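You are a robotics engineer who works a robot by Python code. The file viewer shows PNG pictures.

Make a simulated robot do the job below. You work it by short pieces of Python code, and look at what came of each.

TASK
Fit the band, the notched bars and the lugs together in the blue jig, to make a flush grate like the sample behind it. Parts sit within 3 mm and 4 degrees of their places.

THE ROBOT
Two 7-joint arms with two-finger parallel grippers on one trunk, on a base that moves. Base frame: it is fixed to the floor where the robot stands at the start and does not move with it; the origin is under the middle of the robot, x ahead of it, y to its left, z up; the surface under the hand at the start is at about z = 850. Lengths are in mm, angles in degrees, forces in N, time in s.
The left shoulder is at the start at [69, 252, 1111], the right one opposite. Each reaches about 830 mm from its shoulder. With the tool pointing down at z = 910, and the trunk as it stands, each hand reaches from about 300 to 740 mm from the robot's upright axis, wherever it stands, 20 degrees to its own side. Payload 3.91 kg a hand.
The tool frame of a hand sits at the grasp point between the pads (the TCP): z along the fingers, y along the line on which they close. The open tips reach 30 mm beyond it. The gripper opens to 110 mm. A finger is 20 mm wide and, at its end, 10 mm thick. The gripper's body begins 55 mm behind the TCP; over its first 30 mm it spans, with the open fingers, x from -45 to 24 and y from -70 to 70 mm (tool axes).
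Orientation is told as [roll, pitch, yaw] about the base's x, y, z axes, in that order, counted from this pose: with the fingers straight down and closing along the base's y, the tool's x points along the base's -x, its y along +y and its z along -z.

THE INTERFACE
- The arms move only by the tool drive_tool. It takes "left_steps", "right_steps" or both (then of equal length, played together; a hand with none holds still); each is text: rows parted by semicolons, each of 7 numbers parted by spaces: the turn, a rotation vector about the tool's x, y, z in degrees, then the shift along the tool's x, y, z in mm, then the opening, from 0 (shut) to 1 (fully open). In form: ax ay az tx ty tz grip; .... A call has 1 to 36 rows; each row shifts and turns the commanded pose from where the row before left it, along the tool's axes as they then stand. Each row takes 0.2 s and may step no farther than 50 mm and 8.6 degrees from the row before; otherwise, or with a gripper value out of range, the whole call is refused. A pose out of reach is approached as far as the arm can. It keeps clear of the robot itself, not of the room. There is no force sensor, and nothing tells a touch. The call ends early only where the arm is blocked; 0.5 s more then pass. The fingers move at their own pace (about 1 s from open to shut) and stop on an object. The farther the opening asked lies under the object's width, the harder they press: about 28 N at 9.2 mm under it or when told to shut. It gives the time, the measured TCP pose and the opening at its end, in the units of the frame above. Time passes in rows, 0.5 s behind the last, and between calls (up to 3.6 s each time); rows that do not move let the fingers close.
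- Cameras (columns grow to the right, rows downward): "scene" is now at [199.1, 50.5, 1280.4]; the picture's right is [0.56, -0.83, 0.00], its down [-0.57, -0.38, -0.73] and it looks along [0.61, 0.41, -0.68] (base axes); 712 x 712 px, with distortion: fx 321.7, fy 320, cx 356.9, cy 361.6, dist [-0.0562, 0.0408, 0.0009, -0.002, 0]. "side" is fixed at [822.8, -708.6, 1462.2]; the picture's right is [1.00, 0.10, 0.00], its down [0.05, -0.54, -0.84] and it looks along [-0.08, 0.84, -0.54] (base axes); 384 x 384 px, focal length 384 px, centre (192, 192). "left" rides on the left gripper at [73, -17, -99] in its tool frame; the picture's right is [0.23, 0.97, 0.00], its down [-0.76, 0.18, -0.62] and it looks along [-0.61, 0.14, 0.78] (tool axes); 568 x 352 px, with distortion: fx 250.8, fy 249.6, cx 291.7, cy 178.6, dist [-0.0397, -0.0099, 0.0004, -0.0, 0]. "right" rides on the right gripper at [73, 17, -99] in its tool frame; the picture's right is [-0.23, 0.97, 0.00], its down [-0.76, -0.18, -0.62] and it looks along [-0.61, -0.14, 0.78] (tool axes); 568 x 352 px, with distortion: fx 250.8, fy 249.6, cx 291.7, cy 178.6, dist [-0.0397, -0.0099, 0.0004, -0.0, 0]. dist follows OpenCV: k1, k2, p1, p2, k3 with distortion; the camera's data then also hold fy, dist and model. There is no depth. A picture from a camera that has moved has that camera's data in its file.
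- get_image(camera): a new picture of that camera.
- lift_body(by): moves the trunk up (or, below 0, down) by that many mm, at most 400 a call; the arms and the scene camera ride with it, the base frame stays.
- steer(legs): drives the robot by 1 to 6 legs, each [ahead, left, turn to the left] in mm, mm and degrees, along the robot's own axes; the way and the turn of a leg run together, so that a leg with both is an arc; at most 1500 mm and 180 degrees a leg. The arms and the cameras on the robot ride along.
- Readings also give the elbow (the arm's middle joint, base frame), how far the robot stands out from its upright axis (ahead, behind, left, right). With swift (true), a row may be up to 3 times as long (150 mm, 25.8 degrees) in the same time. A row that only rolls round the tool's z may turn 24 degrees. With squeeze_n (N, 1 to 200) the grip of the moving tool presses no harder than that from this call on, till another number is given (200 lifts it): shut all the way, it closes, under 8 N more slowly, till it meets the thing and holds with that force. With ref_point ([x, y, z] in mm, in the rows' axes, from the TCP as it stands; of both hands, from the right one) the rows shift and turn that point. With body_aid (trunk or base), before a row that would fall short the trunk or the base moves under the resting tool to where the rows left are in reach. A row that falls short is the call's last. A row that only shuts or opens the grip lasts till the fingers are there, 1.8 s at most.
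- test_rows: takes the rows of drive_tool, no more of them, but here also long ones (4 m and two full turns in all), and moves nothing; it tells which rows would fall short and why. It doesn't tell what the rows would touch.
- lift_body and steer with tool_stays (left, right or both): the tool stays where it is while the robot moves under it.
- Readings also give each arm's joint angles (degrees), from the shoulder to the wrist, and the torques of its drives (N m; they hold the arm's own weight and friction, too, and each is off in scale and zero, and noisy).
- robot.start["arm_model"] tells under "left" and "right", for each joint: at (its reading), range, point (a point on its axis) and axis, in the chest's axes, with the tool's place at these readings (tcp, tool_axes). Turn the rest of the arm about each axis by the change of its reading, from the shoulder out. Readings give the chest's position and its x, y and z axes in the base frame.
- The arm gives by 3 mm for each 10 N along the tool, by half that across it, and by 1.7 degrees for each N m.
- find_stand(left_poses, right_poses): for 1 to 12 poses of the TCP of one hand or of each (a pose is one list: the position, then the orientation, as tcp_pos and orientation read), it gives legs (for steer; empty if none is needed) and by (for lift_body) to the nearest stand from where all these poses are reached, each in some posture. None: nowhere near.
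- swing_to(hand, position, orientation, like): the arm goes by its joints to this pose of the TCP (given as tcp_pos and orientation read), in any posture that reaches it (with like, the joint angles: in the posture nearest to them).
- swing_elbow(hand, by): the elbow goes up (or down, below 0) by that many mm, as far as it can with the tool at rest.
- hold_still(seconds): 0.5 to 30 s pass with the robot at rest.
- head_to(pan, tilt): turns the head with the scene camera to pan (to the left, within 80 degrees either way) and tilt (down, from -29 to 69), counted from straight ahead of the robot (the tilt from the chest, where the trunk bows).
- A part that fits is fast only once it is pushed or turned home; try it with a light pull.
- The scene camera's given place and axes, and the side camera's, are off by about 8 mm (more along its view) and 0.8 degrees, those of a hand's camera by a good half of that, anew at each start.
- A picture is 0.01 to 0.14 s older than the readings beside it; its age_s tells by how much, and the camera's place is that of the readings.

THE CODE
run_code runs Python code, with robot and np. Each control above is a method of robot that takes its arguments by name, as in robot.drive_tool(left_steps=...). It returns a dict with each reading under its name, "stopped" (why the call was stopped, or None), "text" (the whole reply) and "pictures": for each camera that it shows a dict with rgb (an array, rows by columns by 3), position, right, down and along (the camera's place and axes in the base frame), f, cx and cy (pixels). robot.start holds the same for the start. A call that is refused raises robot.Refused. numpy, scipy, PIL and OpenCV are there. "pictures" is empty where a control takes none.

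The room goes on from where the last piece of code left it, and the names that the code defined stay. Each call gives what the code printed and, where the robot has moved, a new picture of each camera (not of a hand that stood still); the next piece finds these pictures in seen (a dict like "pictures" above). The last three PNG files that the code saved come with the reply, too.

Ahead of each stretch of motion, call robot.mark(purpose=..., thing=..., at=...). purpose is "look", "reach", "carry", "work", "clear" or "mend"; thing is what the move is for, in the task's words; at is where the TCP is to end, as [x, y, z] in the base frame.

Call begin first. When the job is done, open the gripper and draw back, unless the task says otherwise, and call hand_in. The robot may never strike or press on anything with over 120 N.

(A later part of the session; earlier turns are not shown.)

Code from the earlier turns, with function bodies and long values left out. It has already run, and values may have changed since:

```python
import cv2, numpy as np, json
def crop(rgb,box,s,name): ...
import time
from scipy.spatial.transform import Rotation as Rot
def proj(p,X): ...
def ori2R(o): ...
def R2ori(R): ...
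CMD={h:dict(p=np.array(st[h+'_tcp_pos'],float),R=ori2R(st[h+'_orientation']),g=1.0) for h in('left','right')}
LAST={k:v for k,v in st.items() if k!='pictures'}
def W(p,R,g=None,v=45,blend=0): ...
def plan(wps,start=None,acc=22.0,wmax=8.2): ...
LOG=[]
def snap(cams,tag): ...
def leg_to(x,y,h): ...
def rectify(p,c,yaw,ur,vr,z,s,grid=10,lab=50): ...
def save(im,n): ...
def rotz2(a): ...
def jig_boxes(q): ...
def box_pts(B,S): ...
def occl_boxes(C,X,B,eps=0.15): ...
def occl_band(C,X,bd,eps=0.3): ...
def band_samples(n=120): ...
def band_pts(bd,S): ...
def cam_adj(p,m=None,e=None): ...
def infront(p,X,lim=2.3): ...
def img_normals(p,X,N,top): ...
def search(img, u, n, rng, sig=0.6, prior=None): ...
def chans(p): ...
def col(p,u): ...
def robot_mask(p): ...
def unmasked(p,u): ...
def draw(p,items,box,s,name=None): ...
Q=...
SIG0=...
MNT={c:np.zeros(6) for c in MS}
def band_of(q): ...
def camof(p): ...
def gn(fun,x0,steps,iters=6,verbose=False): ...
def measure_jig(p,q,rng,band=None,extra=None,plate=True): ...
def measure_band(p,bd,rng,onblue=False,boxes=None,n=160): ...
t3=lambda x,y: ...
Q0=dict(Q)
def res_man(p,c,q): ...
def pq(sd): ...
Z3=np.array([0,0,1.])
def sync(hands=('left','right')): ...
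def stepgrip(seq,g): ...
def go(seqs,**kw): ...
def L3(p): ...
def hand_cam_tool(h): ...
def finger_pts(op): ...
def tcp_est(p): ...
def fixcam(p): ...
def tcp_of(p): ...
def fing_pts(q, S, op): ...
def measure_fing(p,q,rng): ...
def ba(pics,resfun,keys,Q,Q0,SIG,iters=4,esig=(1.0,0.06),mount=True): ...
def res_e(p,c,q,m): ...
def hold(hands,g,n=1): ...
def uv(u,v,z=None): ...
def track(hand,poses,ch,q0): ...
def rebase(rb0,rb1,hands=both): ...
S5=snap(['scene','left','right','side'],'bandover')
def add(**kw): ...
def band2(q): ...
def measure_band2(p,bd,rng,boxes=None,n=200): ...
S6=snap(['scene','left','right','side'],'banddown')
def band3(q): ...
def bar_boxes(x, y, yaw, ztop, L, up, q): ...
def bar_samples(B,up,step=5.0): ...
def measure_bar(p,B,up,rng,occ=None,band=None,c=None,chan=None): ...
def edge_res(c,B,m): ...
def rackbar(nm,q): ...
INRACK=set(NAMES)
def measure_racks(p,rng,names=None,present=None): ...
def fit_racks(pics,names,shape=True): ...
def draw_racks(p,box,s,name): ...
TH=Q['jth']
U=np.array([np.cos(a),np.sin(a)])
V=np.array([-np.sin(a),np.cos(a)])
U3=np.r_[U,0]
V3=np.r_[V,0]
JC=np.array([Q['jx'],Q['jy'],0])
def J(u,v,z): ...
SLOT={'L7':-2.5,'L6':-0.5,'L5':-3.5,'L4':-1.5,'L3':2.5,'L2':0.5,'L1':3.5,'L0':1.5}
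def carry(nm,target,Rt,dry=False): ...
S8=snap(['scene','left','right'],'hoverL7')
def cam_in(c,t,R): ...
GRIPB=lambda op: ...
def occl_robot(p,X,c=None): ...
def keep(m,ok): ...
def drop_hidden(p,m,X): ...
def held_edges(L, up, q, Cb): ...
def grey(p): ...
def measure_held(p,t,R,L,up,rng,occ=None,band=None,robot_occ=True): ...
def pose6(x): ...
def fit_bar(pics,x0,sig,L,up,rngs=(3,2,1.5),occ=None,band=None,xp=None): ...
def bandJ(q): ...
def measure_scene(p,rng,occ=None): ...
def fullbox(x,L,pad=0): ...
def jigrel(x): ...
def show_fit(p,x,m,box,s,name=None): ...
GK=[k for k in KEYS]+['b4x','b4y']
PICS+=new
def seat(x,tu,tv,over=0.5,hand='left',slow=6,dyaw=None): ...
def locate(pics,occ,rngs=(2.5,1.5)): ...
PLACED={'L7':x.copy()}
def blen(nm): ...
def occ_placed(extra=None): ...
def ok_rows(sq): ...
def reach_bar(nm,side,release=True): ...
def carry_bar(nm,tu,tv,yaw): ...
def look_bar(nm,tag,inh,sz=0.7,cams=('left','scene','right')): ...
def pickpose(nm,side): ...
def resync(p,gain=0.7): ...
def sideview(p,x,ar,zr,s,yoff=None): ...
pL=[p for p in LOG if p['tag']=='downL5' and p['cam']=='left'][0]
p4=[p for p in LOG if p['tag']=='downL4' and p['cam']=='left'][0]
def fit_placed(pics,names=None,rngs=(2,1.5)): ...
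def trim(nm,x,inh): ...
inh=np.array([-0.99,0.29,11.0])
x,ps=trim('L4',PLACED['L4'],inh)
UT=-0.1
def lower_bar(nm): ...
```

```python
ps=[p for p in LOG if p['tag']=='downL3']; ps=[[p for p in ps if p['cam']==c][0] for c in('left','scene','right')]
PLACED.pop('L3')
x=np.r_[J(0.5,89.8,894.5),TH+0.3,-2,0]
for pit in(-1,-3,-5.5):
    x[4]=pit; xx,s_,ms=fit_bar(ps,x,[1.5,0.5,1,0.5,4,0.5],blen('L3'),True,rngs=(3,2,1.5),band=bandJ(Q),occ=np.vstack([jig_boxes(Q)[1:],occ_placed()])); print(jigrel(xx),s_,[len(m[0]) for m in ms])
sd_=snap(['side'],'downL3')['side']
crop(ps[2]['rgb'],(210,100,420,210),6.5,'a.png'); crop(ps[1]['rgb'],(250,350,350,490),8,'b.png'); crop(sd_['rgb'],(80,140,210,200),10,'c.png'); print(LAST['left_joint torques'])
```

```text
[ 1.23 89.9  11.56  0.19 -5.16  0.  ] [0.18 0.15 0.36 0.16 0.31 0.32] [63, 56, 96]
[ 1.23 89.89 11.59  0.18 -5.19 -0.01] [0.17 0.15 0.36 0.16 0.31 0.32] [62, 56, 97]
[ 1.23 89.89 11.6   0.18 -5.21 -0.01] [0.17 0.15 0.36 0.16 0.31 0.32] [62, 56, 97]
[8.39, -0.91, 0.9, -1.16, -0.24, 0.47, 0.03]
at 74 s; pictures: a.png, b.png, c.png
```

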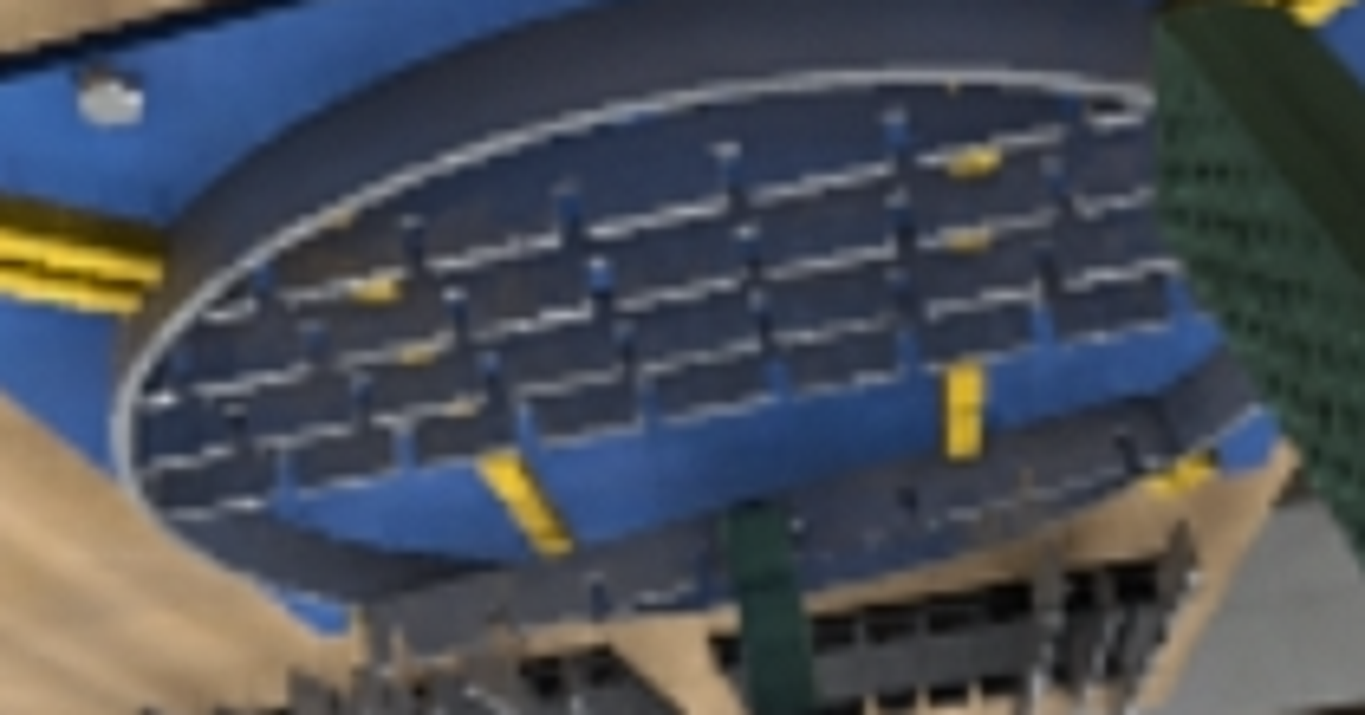

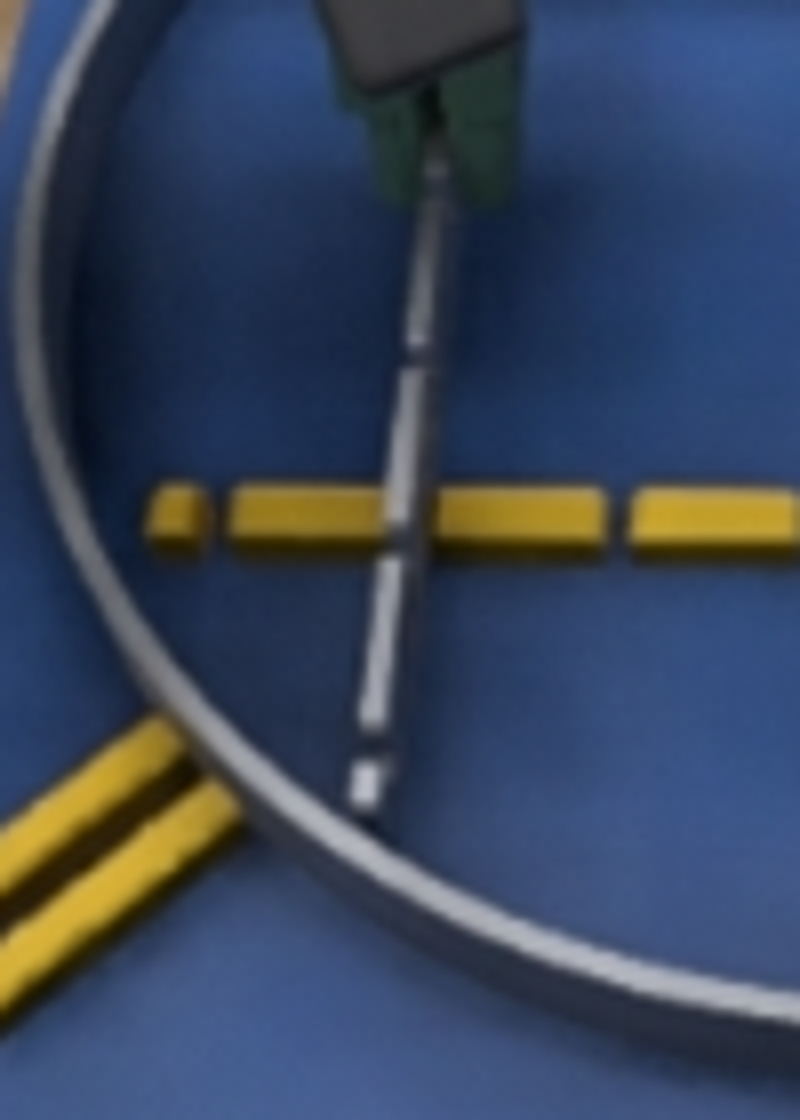

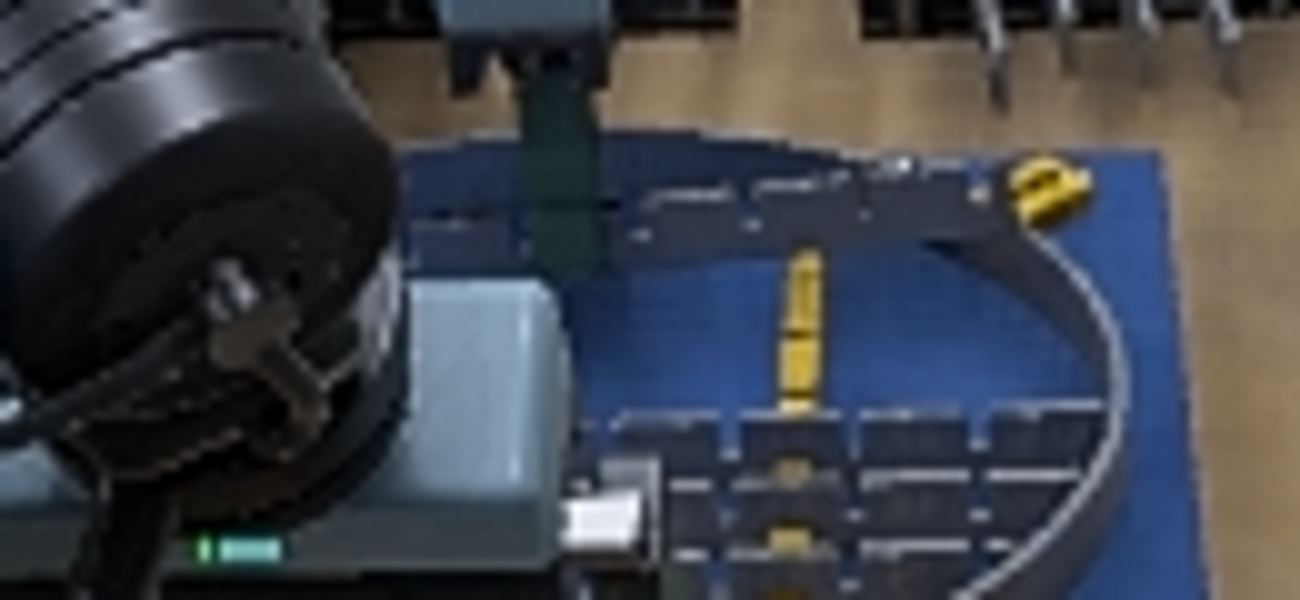

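```python
robot.mark(purpose='mend',thing='notched bar',at=L3(J(-0.5,89.6,895)))
p0,Ra=CMD['left']['p'].copy(),CMD['left']['R']
o=go({'left':[(p0+4*Z3,Ra,0.),(p0+7*Z3,Ra,0.),(p0+7*Z3-1.2*U3-0.2*V3,Ra,0.),(p0+7*Z3-2.4*U3-0.3*V3,Ra,0.)]})
def look_tilt(nm,tag,x0):
    S=snap(('left','scene','right'),tag); ps=[S[c] for c in('left','scene','right')]
    locate(ps,occ_placed(fullbox(x0,blen(nm),2)))
    xx,s_,ms=fit_bar(ps,x0,[2,0.7,2,0.5,3,0.5],blen(nm),nm[0]=='L',rngs=(4,3,2,1.5),band=bandJ(Q),occ=np.vstack([jig_boxes(Q)[1:],occ_placed()]))
    print(tag,jigrel(xx),s_,[len(m[0]) for m in ms],'tcp-cmd',tcp_of(ps[0])[0]-CMD['left']['p'],'band',(np.array([Q['b4x'],Q['b4y']])-JC[:2])@rotz2(TH)); return xx,ps,ms
x0=xx.copy(); x0[:3]+=-2.4*U3-1*Z3
xx,ps,ms=look_tilt('L3','mendL3',x0)
show_fit(ps[0],xx,ms[0],(130,0,510,250),3,'a.png'); show_fit(ps[2],xx,ms[2],(210,100,420,210),6.5,'b.png');
```

```text
left 4 rows t= 75.4 cmd [539.2 331.3 904. ] read-cmd [1.1 1.6 3.1] [ 0.18 -0.58  0.39] open 3.6 q [113.6, 25.7, -85.8, 97.6, 85.0, -92.5, 72.0]
mendL3 [-0.76 89.83 11.52  0.19 -4.99 -0.02] [0.24 0.15 0.35 0.16 0.3  0.32] [61, 59, 102] tcp-cmd [2.15 0.82 2.17] band [-0.24 -0.07]
at 75 s; pictures: scene, side, a.png, b.png
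```

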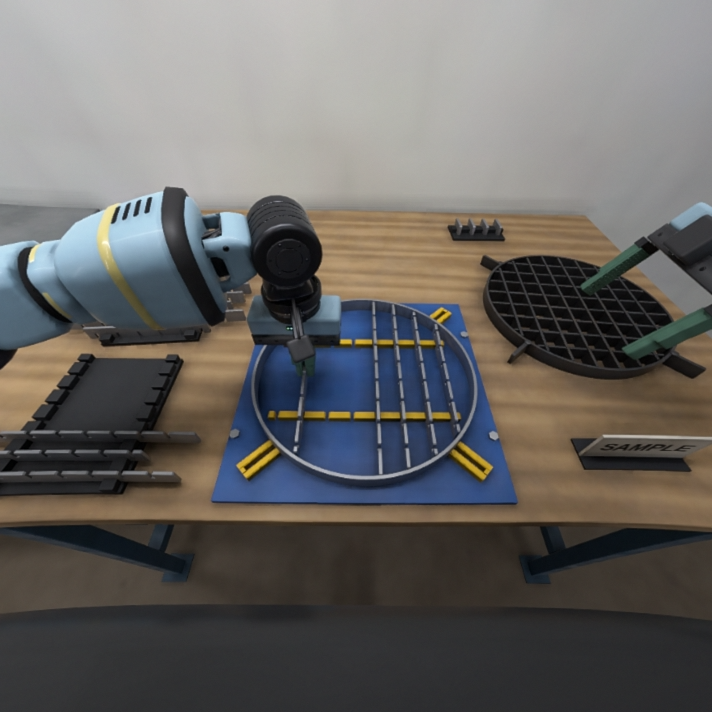

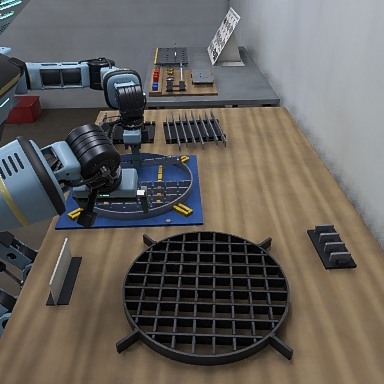

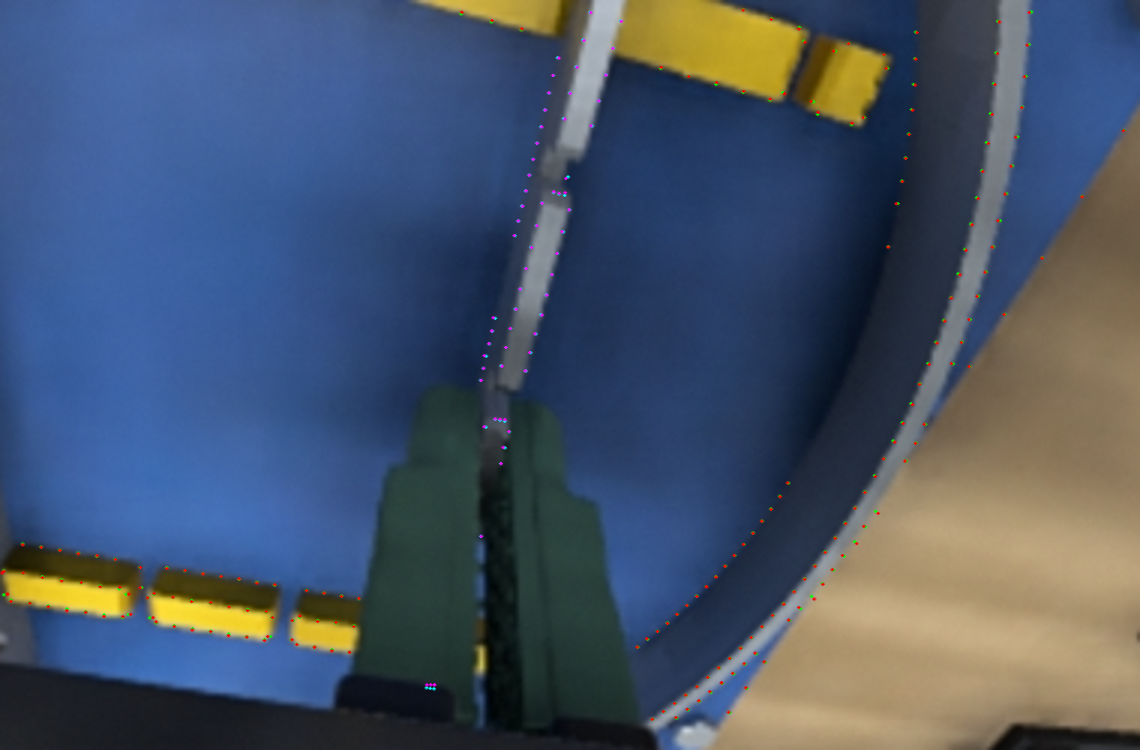

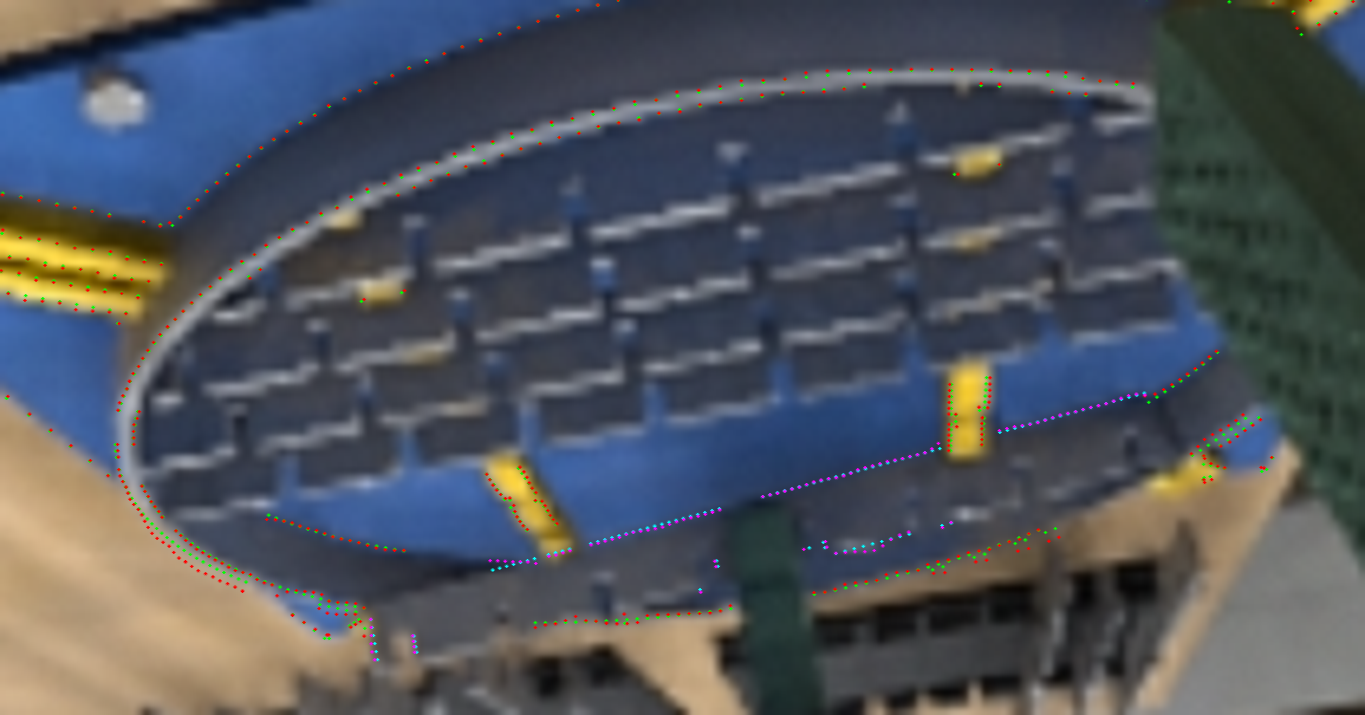

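```python
def sideview2(p,x,L,sgn,s=16):
    ar=(sgn*L/2-55,sgn*L/2+8) if sgn>0 else (sgn*L/2-8,sgn*L/2+55)
    im=sideview(p,x,ar,(-28,5),s); cc=int(round((sgn*L/2-ar[0])*s)); im[::6,cc]=(255,255,0); return im
ims=[]
for nm,p in(('L6',S6['left']),('L7',S6['left']),('L4',S5['left']),('L5',S6['left']),('L7',S5['left']),('L6',S5['left'])):
    x0=np.r_[Q[nm+'x'],Q[nm+'y'],883.1,Q[nm+'a'],0,0]
    xx_,s_,ms_=fit_bar([p],x0,[1,1,0.05,0.1,0.02,0.5],blen(nm),True,rngs=(2.5,1.5)); print(nm,blen(nm),(xx_-x0).round(2))
    ims.append(sideview2(p,xx_,blen(nm),-1,11))
save(np.vstack([np.hstack(ims[0:2]),np.hstack(ims[2:4]),np.hstack(ims[4:6])]),'a.png')
xh=np.r_[J(1.47,-90.07,858.08+25+30.5),TH,0,0]
save(np.vstack([sideview2(S8['right'],xh,blen('L7'),1),sideview(S8['scene'],xh,(-145.2,-82.2),(-28,5),16)[:,:1008]]),'b.png')
Ri=Q['bRo']-Q['bt']/2-2; print(Ri,[round(2*np.sqrt(Ri**2-((c+.5)*Q['pitch']+2)**2),2) for c in range(4)])
x0=xx.copy(); x0[:3]+=1.4*U3
xx,s_,ms=fit_bar(ps,x0,[2,0.7,2,0.5,3,0.5],blen('L3'),True,rngs=(2,1.5),band=bandJ(Q),occ=np.vstack([jig_boxes(Q)[1:],occ_placed()])); print(jigrel(xx))
```

```text
L6 327.8135998374434 [-0.41  0.48 -0.01  0.03  0.   -0.58]
L7 274.44385157822654 [-0.71 -0.13 -0.    0.   -0.   -0.1 ]
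L4 311.2907094828544 [-0.28  0.48 -0.   -0.02 -0.    0.14]
L5 210.20213017088932 [-0.34  0.3   0.   -0.01  0.    0.03]
L7 274.44385157822654 [-0.61  0.06 -0.    0.04  0.   -0.11]
L6 327.8135998374434 [-0.34  0.57 -0.    0.05  0.   -0.33]
165.7628333371291 [np.float64(329.12), np.float64(312.18), np.float64(276.24), np.float64(211.82)]
[ 0.77 89.77 11.88  0.15 -5.25  0.04]
at 75 s; pictures: a.png, b.png
```

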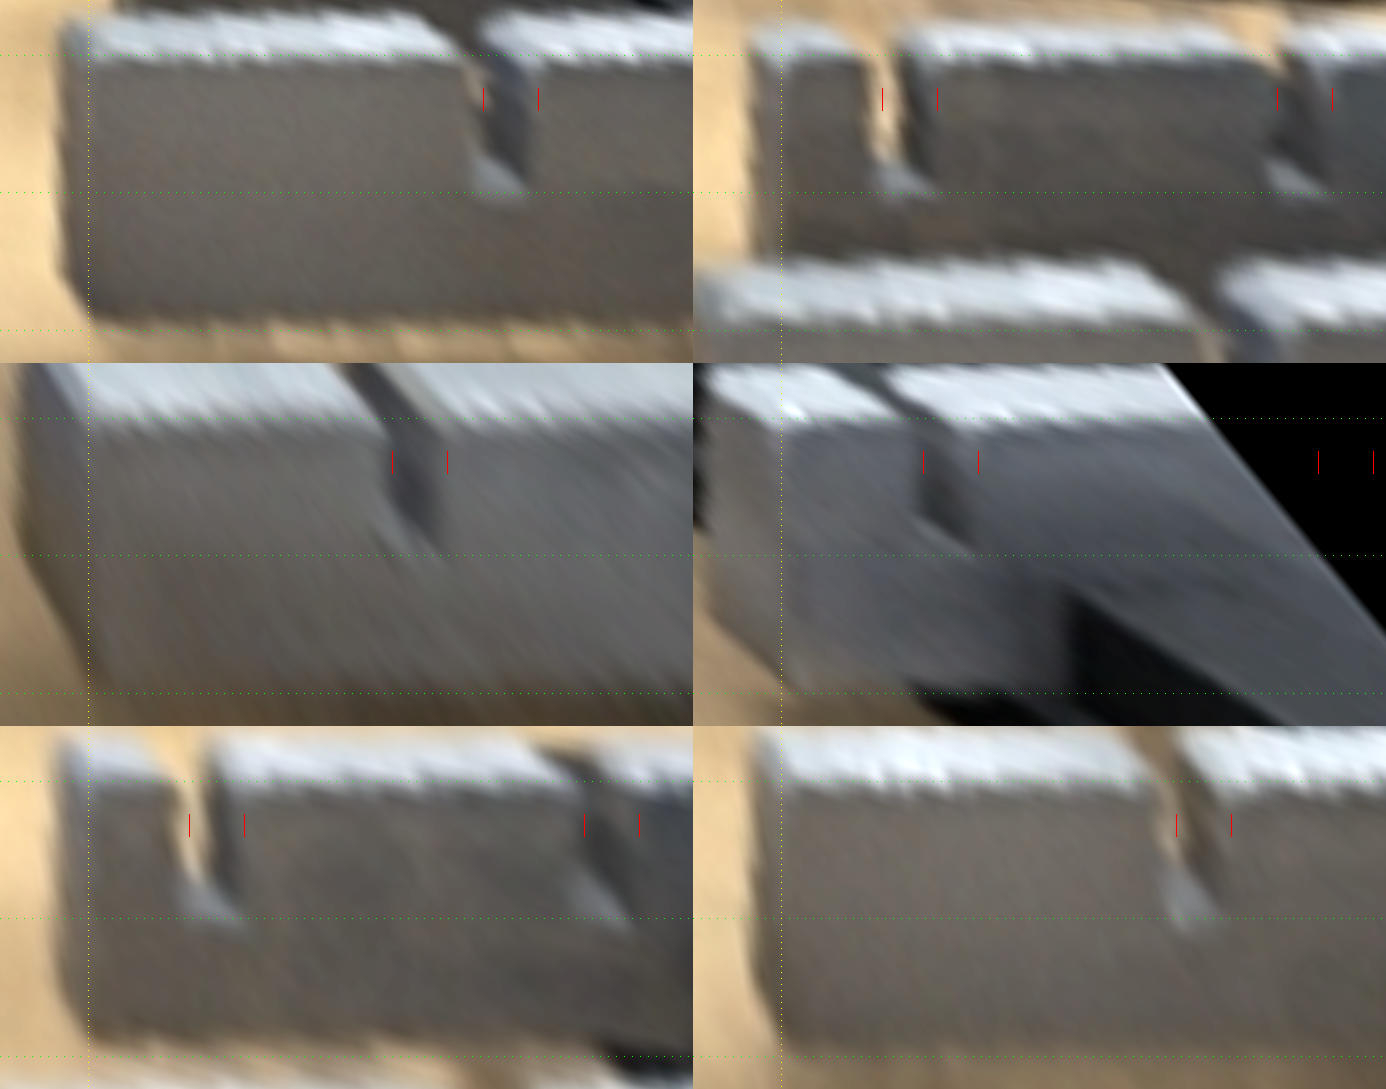

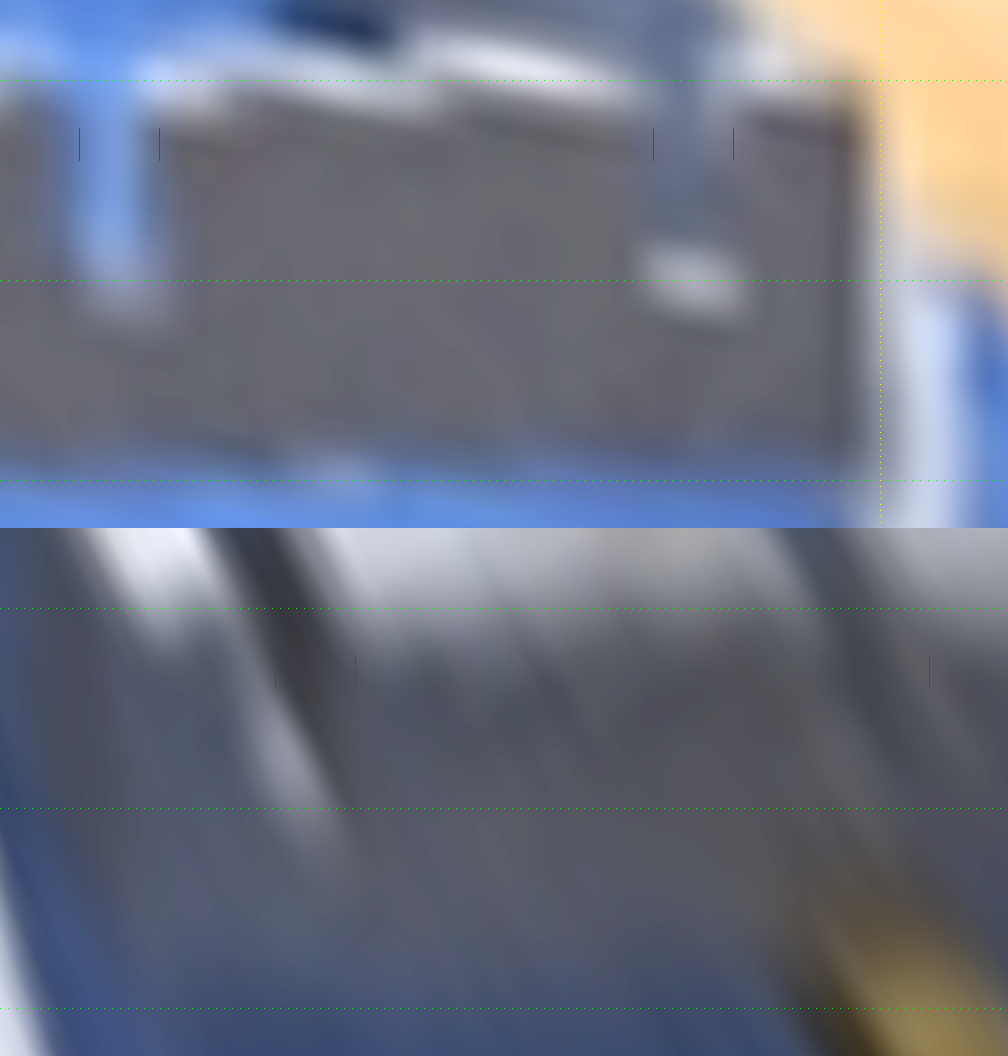

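```python
p0,Ra=CMD['left']['p'].copy(),CMD['left']['R'].copy(); Rkeep=Ra.copy()
Rn=Rot.from_euler('z',-0.6,degrees=True).as_matrix()@Ra
o=go({'left':[(p0+3*Z3,Ra,0.),(p0+5*Z3-0.7*V3,Rn,0.)]})
x0=xx.copy(); x0[:3]+=-1.9*U3+1.5*Z3-0.7*V3; x0[3]-=0.5
xx,ps,ms=look_tilt('L3','mendL3b',x0)
show_fit(ps[0],xx,ms[0],(130,0,510,250),3,'a.png');
def end_room(x,L):
    t,R=pose6(x); out=[]
    for s in(-1,1):
        X=np.array([[s*L/2,y,z] for y in(-2,2) for z in(0,-25)])@R.T+t
        X=X[(X[:,2]<Q['zp']+27)|(np.arange(4)%2==1)]
        out.append(round(Q['bRo']-Q['bt']/2-2-np.hypot(X[:,0]-Q['b4x'],X[:,1]-Q['b4y']).max(),2))
    return out
print(end_room(xx,blen('L3')))
```

```text
left 2 rows t= 76.2 cmd [539.3 330.7 909. ] read-cmd [ 0.1  1.7 -2.6] [ 0.01 -0.1  -0.11] open 3.6 q [113.5, 25.7, -85.6, 97.7, 85.4, -92.6, 71.2]
mendL3b [-0.9  89.09 11.78 -0.58 -4.89 -0.01] [0.17 0.16 0.38 0.17 0.31 0.33] [60, 59, 94] tcp-cmd [ 0.61  0.54 -2.95] band [-0.31 -0.04]
[np.float64(0.07), np.float64(1.09)]
at 76 s; pictures: scene, side, a.png
```

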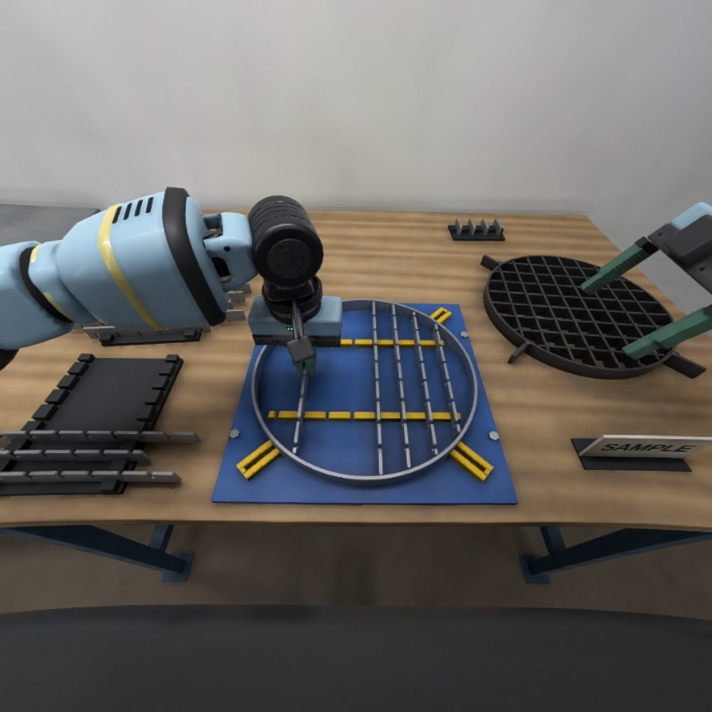

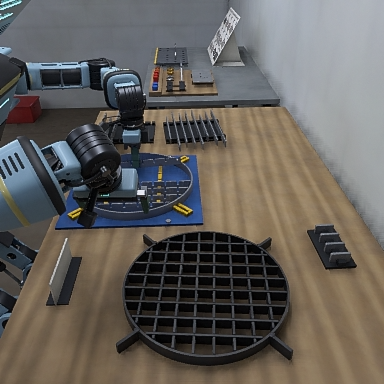

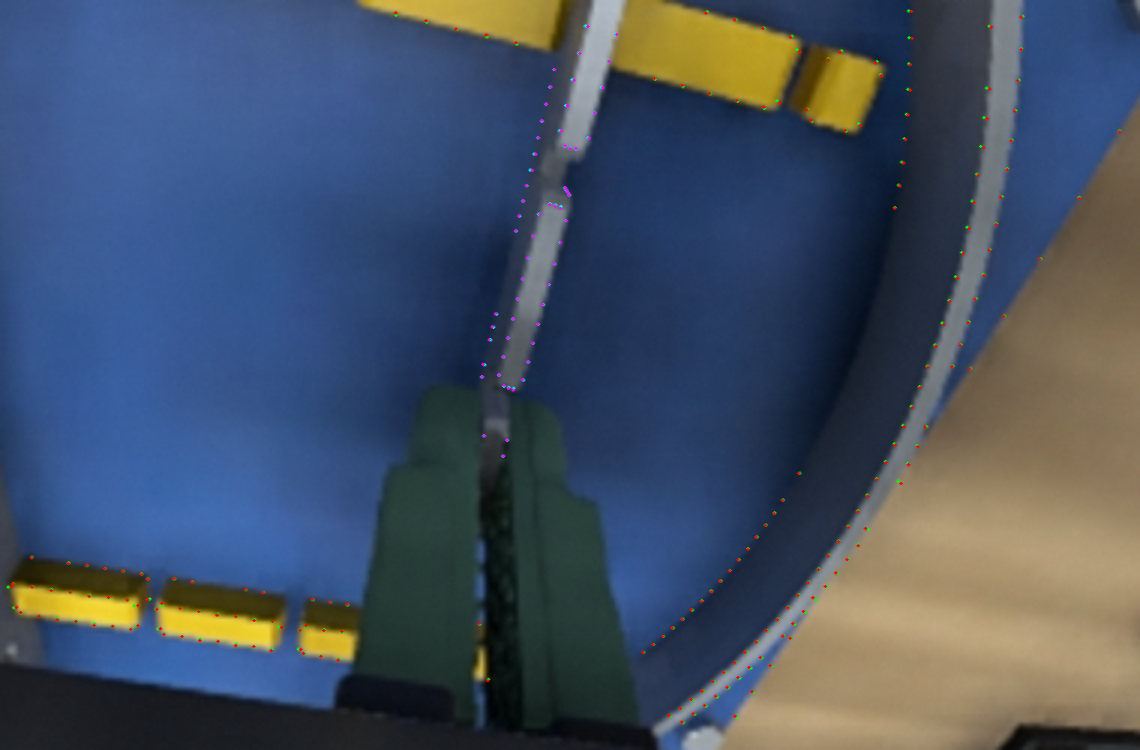

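```python
p0,Ra=CMD['left']['p'].copy(),CMD['left']['R'].copy()
Rm_=Rot.from_euler('z',0.5,degrees=True).as_matrix()@Ra
seq=[(p0-3*Z3,Ra,0.),(p0-5.5*Z3,Ra,0.),(p0-7*Z3+0.5*V3+0.3*U3,Rm_,0.),(p0-9.5*Z3+0.5*V3+0.6*U3,Rm_,0.),(p0-12*Z3+0.5*V3+0.9*U3,Rm_,0.),(p0-14.5*Z3+0.5*V3+1.1*U3,Rm_,0.)]
o=go({'left':seq})
x0=np.r_[J(-0.3,89.65,883.3),TH,0,0]
xx,ps,ms=look_tilt('L3','mendL3c',x0); print(end_room(xx,blen('L3')))
show_fit(ps[0],xx,ms[0],(130,0,510,250),3,'a.png'); _=fit_placed(ps[:1],['L6','L4'])
```

```text
left 6 rows t= 77.9 cmd [540.3 331.3 894.5] read-cmd [-1.   0.9 -0.1] [-0.05  0.4   0.19] open 3.7 q [114.0, 25.6, -87.4, 97.1, 85.9, -91.2, 71.5]
mendL3c [-0.08 89.59 -0.18  0.05 -0.22 -0.  ] [0.19 0.15 0.29 0.15 0.22 0.42] [56, 53, 121] tcp-cmd [-0.35  0.42 -0.32] band [-0.44  0.07]
[np.float64(1.05), np.float64(0.54)]
   L6 [ -0.22 -18.06   0.    -0.02   0.    -0.78] [0.14 0.08] [124]
   L4 [  0.3  -53.33  -0.    -0.19   0.    -0.95] [0.21 0.14] [95]
at 78 s; pictures: scene, left, side, a.png
```

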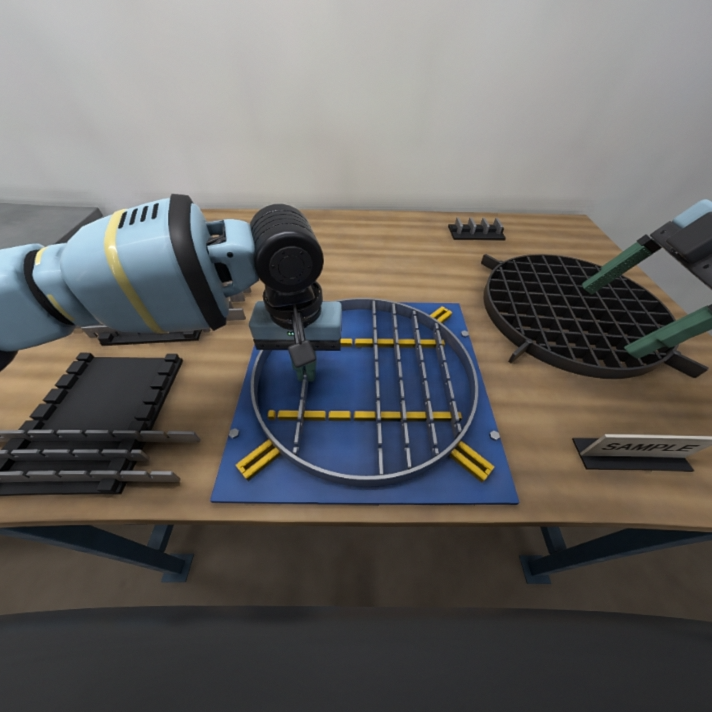

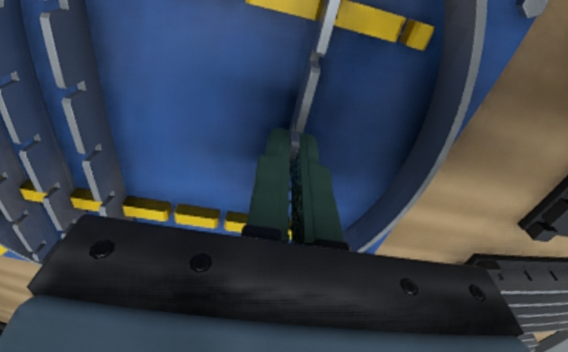

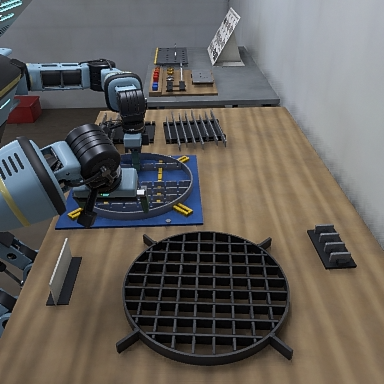

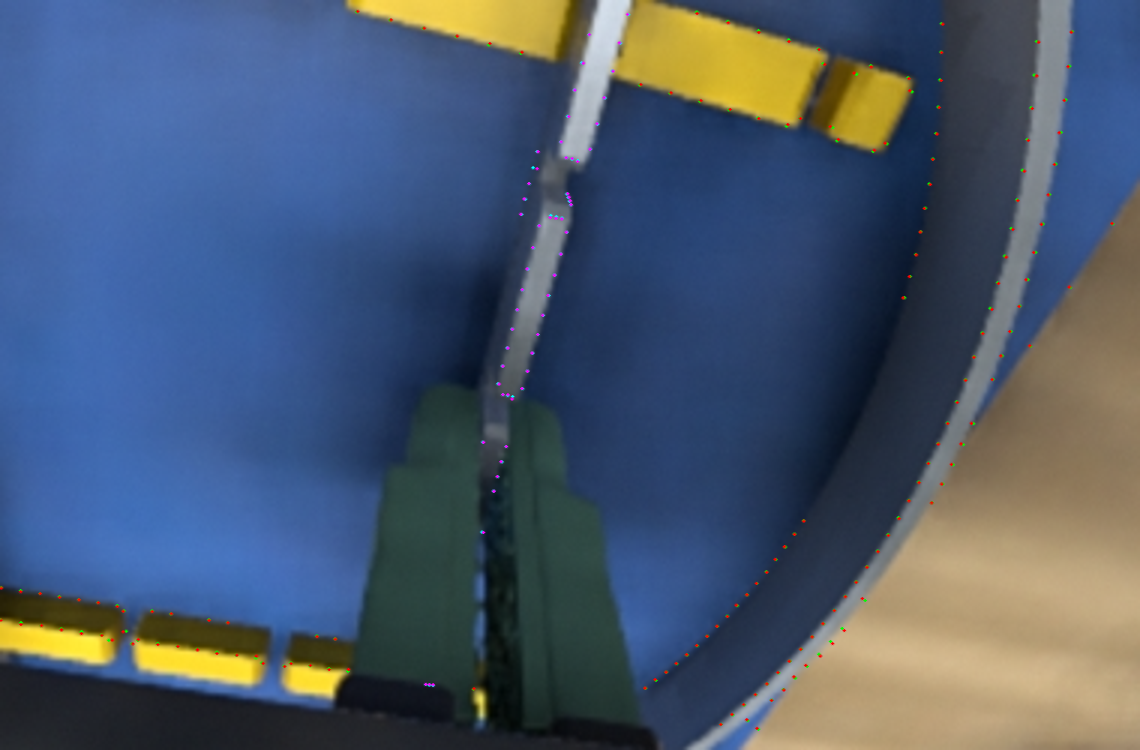

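```python
PLACED['L3']=xx.copy(); resync(ps[0],0.5)
add(b5x=(Q['b4x'],3),b5y=(Q['b4y'],3))
def bandOld(q): return [q['b5x'],q['b5y'],q['bRo']-q['bt'],q['bRo'],q['zp'],q['zp']+q['bh']]
ALLP=[p for p in LOG if 'mj' in p and ('L' in p['tag'] or any(p is z for z in PICS))]
for p in ALLP:
    if p.get('bandf') is bandJ and not(p['tag'] in('downL3',) or p['tag'].startswith('mend')): p['bandf']=bandOld
    if p['cam']!='left' and 'L' in p['tag']: p['w']=0.08
GK=GK+['b5x','b5y']
t0=time.time(); sd,stats,sda=ba(ALLP,res_e,GK,Q,Q0,SIG0,iters=2); print(time.time()-t0,len(ALLP)); pq(sd); print(MNT)
def setframe():
    global TH,U,V,U3,V3,JC
    TH=Q['jth']; a=np.radians(TH); U=np.array([np.cos(a),np.sin(a)]); V=np.array([-np.sin(a),np.cos(a)]); U3=np.r_[U,0]; V3=np.r_[V,0]; JC=np.array([Q['jx'],Q['jy'],0])
setframe()
def bandrel(): return (np.array([Q['b4x'],Q['b4y']])-JC[:2])@rotz2(TH)
print('band before',(np.array([Q['b5x'],Q['b5y']])-JC[:2])@rotz2(TH),'after',bandrel())
for p in ALLP:
    if p['cam']=='left' and 'L' in p['tag']: print(p['tag'],p['e'].round(2))
_=fit_placed([p for p in LOG if p['tag'] in('mendL3c','trimL4','hoverL3') and p['cam']=='left'],['L7','L6','L5','L4']); _=fit_placed(ps[:1],['L3'])
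```

```text
3.5489578247070312 62
{'jx': (554.35, 0.22), 'jy': (243.26, 0.18), 'jth': (7.87, 0.04), 'zp': (857.92, 0.43), 'zt': (849.97, 0.48), 'ph': (189.24, 0.14), 'pitch': (35.87, 0.03), 'co': (72.08, 0.06), 'cw': (10.24, 0.03), 'chh': (9.99, 0.05), 'slot': (5.33, 0.08), 'ce': (9.16, 0.13), 'r0': (170.73, 0.18), 'r1': (221.96, 0.18), 'pw': (8.73, 0.07), 'pg': (7.15, 0.11), 'phh': (10.47, 0.07), 'pe': (5.7, 0.18), 'bx': (957.04, 0.37), 'by': (288.22, 0.29), 'bRo': (170.02, 0.12), 'bt': (4.43, 0.04), 'bh': (24.84, 0.05), 'fd': (0.88, 0.17), 'ft': (29.71, 0.59), 'fw': (9.71, 0.1), 'b2x': (554.3, 0.3), 'b2y': (242.71, 0.22), 'b2z': (897.29, 0.54), 'b2a': (0.0, 0.0), 'b2b': (0.0, 0.0), 'b3x': (554.7, 0.3), 'b3y': (243.3, 0.22), 'b3z': (857.36, 0.55), 'b3a': (0.0, 0.0), 'b3b': (0.0, 0.0), 'b4x': (554.06, 0.24), 'b4y': (243.27, 0.2), 'b5x': (554.37, 0.23), 'b5y': (243.32, 0.19)}
{'scene': array([-10.16,   6.43,  -1.14,  -0.28,   0.18,  -0.74]), 'side': array([-0.26, -0.25,  3.95, -0.16, -0.35,  0.4 ]), 'left': array([ 0.42, -2.88,  1.47, -0.46,  0.  ,  0.36]), 'right': array([ 2.17,  0.74,  3.95, -0.48,  0.32, -0.25])}
band before [0.03 0.05] after [-0.29  0.05]
hoverL7 [-0.57 -0.73  0.04 -0.04  0.03 -0.02]
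downL7 [-0.18 -0.09 -0.03 -0.03  0.04 -0.01]
hoverL6 [ 0.64 -0.44 -0.48 -0.06 -0.03 -0.01]
downL6 [0.08 0.73 0.19 0.   0.   0.  ]
hoverL5 [-0.29  0.04  0.12  0.01  0.02  0.  ]
downL5 [ 0.58 -0.02  0.94  0.04 -0.01  0.01]
hoverL4 [-0.1   0.6   0.19 -0.02  0.02 -0.01]
downL4 [ 0.28 -0.29  0.31 -0.02  0.01 -0.02]
trimL4 [-0.42  0.84 -0.46  0.01  0.03  0.  ]
hoverL3 [ 0.31 -0.3  -0.12  0.   -0.03  0.06]
downL3 [ 0.34  0.11 -0.29  0.03 -0.   -0.03]
mendL3 [ 0.25  0.03 -0.23  0.02  0.   -0.02]
mendL3b [ 0.74 -0.65 -0.36  0.03 -0.03  0.05]
mendL3c [ 0.07  0.38  0.34  0.03 -0.01 -0.01]
   L7 [ -0.23 -89.95  -0.02   0.06   0.    -0.82] [0.14 0.06] [91, 110, 48]
   L6 [ -0.22 -18.27   0.    -0.03   0.    -0.57] [0.1  0.05] [77, 162, 124]
   L5 [  -0.28 -125.3    -0.     -0.03    0.     -0.66] [0.13 0.07] [100, 5, 0]
   L4 [  0.31 -53.55   0.01  -0.14   0.    -0.8 ] [0.12 0.06] [44, 152, 95]
   L3 [-0.1  89.51 -0.    0.06  0.    0.04] [0.18 0.13] [56]
at 78 s; pictures: none, as the robot has not moved
```

```python
def carry_bar(nm,tu,tv,yaw,z):
    Rt=ori2R([0,0,TH+yaw]); sq=carry(nm,J(tu,tv,z),Rt); sq['left']=hold(['left'],0.0,1)['left']+sq['left']; ok_rows(sq)
    robot.mark(purpose='carry',thing='notched bar',at=L3(J(tu,tv,894.5))); o=go(sq); INRACK.discard(nm)
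    if o['stopped'] or not 2.5<o['left_opening']<5.5: raise RuntimeError('grip')
def look_bar(nm,tag,inh,sz=0.4,cams=('left','scene','right'),sp=0.25):
    S=snap(cams,tag+nm); ps=[S[c] for c in cams]
    for p in ps: fixcam(p)
    def prior():
        tt,Rr=tcp_of(ps[0]); e=R2ori(Rr); return np.r_[tt+Rr@[inh[0],0,inh[2]],e[2],e[1],e[0]]
    st_=locate(ps,occ_placed(fullbox(prior(),blen(nm),1)))
    occ=jig_boxes(Q)[1:]; occ=np.vstack([occ,occ_placed()]) if PLACED else occ
    x,s_,ms=fit_bar(ps,prior(),[0.6,0.5,sz,0.2,sp,0.5],blen(nm),nm[0]=='L',band=bandJ(Q),occ=occ)
    print(tag,nm,'rel',jigrel(x),'sd',s_,'prior',jigrel(prior()),st_,[len(m[0]) for m in ms],'tcp-cmd',tcp_of(ps[0])[0]-CMD['left']['p'],'room',np.array(end_room(x,blen(nm))),'band',bandrel())
    return x,ps,ms
def lower_bar(nm):
    inh,p=reach_bar(nm,1); tv=SLOT[nm]*Q['pitch']; bias=-np.sign(tv)*(1.6 if abs(SLOT[nm])>1 else 0.0); ub=bandrel()[0]
    carry_bar(nm,ub+inh[0],tv+bias,0,912.5+inh[2])
    for k in range(3):
        x,ps,ms=look_bar(nm,'hover%d'%k,inh); r=jigrel(x); room=end_room(x,blen(nm))
        if abs(r[0])>3.5 or abs(r[1]-tv)>4 or abs(r[3])>0.8 or abs(r[4])>0.8 or not 25.5<r[2]<33: raise RuntimeError('odd hover')
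        if min(room)>=(0.55 if abs(SLOT[nm])>1 else min(0.55,np.mean(room)-0.25)): break
        d=(bandrel()[0]-r[0])*U3+(tv+bias-r[1])*V3-max(0,min(1.2,r[2]-27.2))*Z3
        go({'left':[(CMD['left']['p']+d,CMD['left']['R'],0.)]})
    else: raise RuntimeError('no room')
    p0,Ra=CMD['left']['p'],CMD['left']['R']; Rn=Rot.from_euler('z',-0.6*r[3],degrees=True).as_matrix()@Ra
    d=(UT-r[0])*U3+(tv-r[1])*V3; h=r[2]+0.1
    sq=plan({'left':[W(p0-(h-22)*Z3,Ra,v=5,blend=2),W(p0+d-(h-13)*Z3,Rn,v=6,blend=2),W(p0+d-h*Z3,Rn,v=6)]},acc=6); sq['left']=stepgrip(sq['left'],0.)
    o=go(sq)
    x,ps,ms=look_bar(nm,'down',inh,1.0,sp=1.0); r=jigrel(x); PLACED[nm]=x.copy(); resync(ps[0],0.5)
    show_fit(ps[0],x,ms[0],(130,0,510,250),3,'a.png')
    if abs(r[0])>1.2 or abs(r[1]-tv)>1 or abs(r[2])>1.2 or abs(r[4])>0.6: raise RuntimeError('not seated')
    return inh,ps
inh,ps=lower_bar('L2')
```

```text
left 1 rows t= 78.5 cmd [540.1 331.5 894.5] read-cmd [ 0.7 -0.3 -2.2] [0.18 0.13 0.09] open 17.1 q [113.9, 25.6, -87.5, 97.5, 85.4, -91.0, 71.9]
left 18 rows t= 82.6 cmd [391.5 612.5 895.3] read-cmd [0.8 1.  0.3] [-0.22  0.17 -0.16] open 17.1 q [109.8, 80.6, -84.2, 123.9, 87.0, -88.0, 133.2]
L2 bar in tool [ 0.67 -0.54 11.45] yaw 0.2 sd [0.26 0.09] 67
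left 18 rows t= 86.8 cmd [552.3 261.1 923.9] read-cmd [-1.6  1.4 -1.9] [-0.03  0.2  -0.17] open 0.0 q [115.1, 14.3, -85.4, 89.0, 86.6, -93.6, 74.6]
Traceback (most recent call last):
  File "code43", line 33, in <module>
    inh,ps=lower_bar('L2')
           ~~~~~~~~~^^^^^^
  File "code43", line 17, in lower_bar
    carry_bar(nm,ub+inh[0],tv+bias,0,912.5+inh[2])
    ~~~~~~~~~^^^^^^^^^^^^^^^^^^^^^^^^^^^^^^^^^^^^^
  File "code43", line 4, in carry_bar
    if o['stopped'] or not 2.5<o['left_opening']<5.5: raise RuntimeError('grip')
                                                      ^^^^^^^^^^^^^^^^^^^^^^^^^^
RuntimeError: grip
at 87 s; pictures: scene, left, side
```

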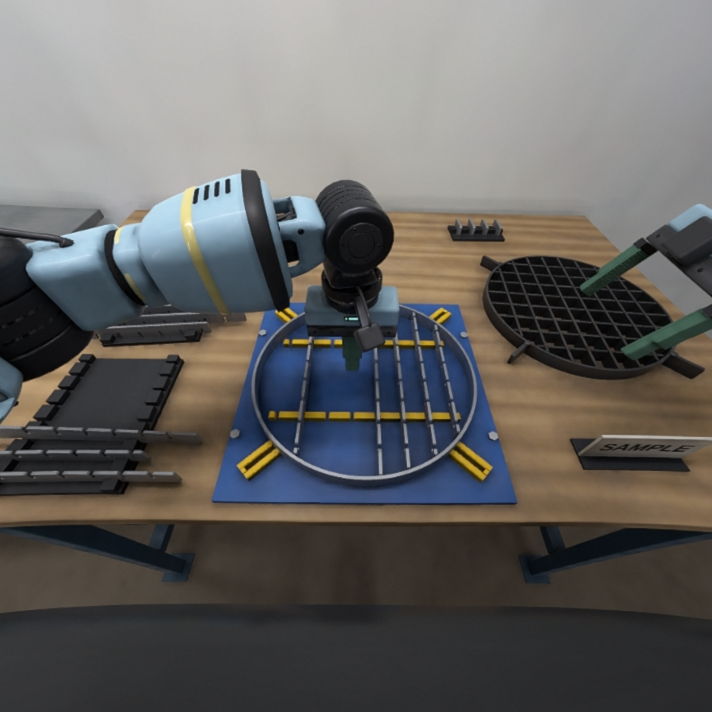

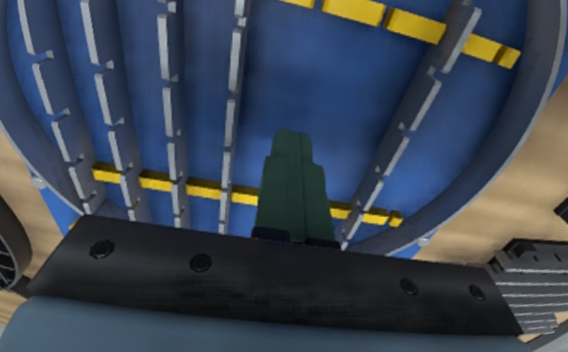

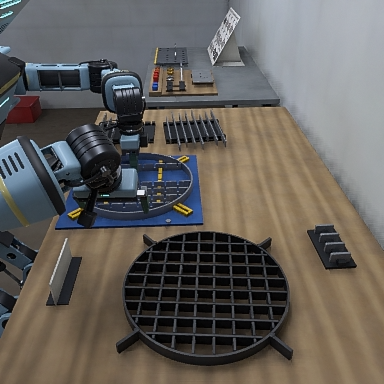

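```python
INRACK.add('L2')
Sx=snap(['scene','side','right'],'missL2'); pprev=[p for p in LOG if p['tag']=='mendL3c' and p['cam']=='scene'][0]
locate([Sx['scene']],occ_placed())
a_=draw(pprev,[],(0,400,230,505),6); b_=draw(Sx['scene'],[],(0,400,230,505),6); save(np.vstack([a_,b_]),'a.png')
crop(Sx['side']['rgb'],(80,100,180,160),12,'b.png')
r1=rectify(camof(pprev),(0,0),TH,(395,510),(370,740),883,3.7); r2=rectify(camof(Sx['scene']),(0,0),TH,(395,510),(370,740),883,3.7); save(np.vstack([r1,r2]),'c.png')
```

```text
at 87 s; pictures: a.png, b.png, c.png
```

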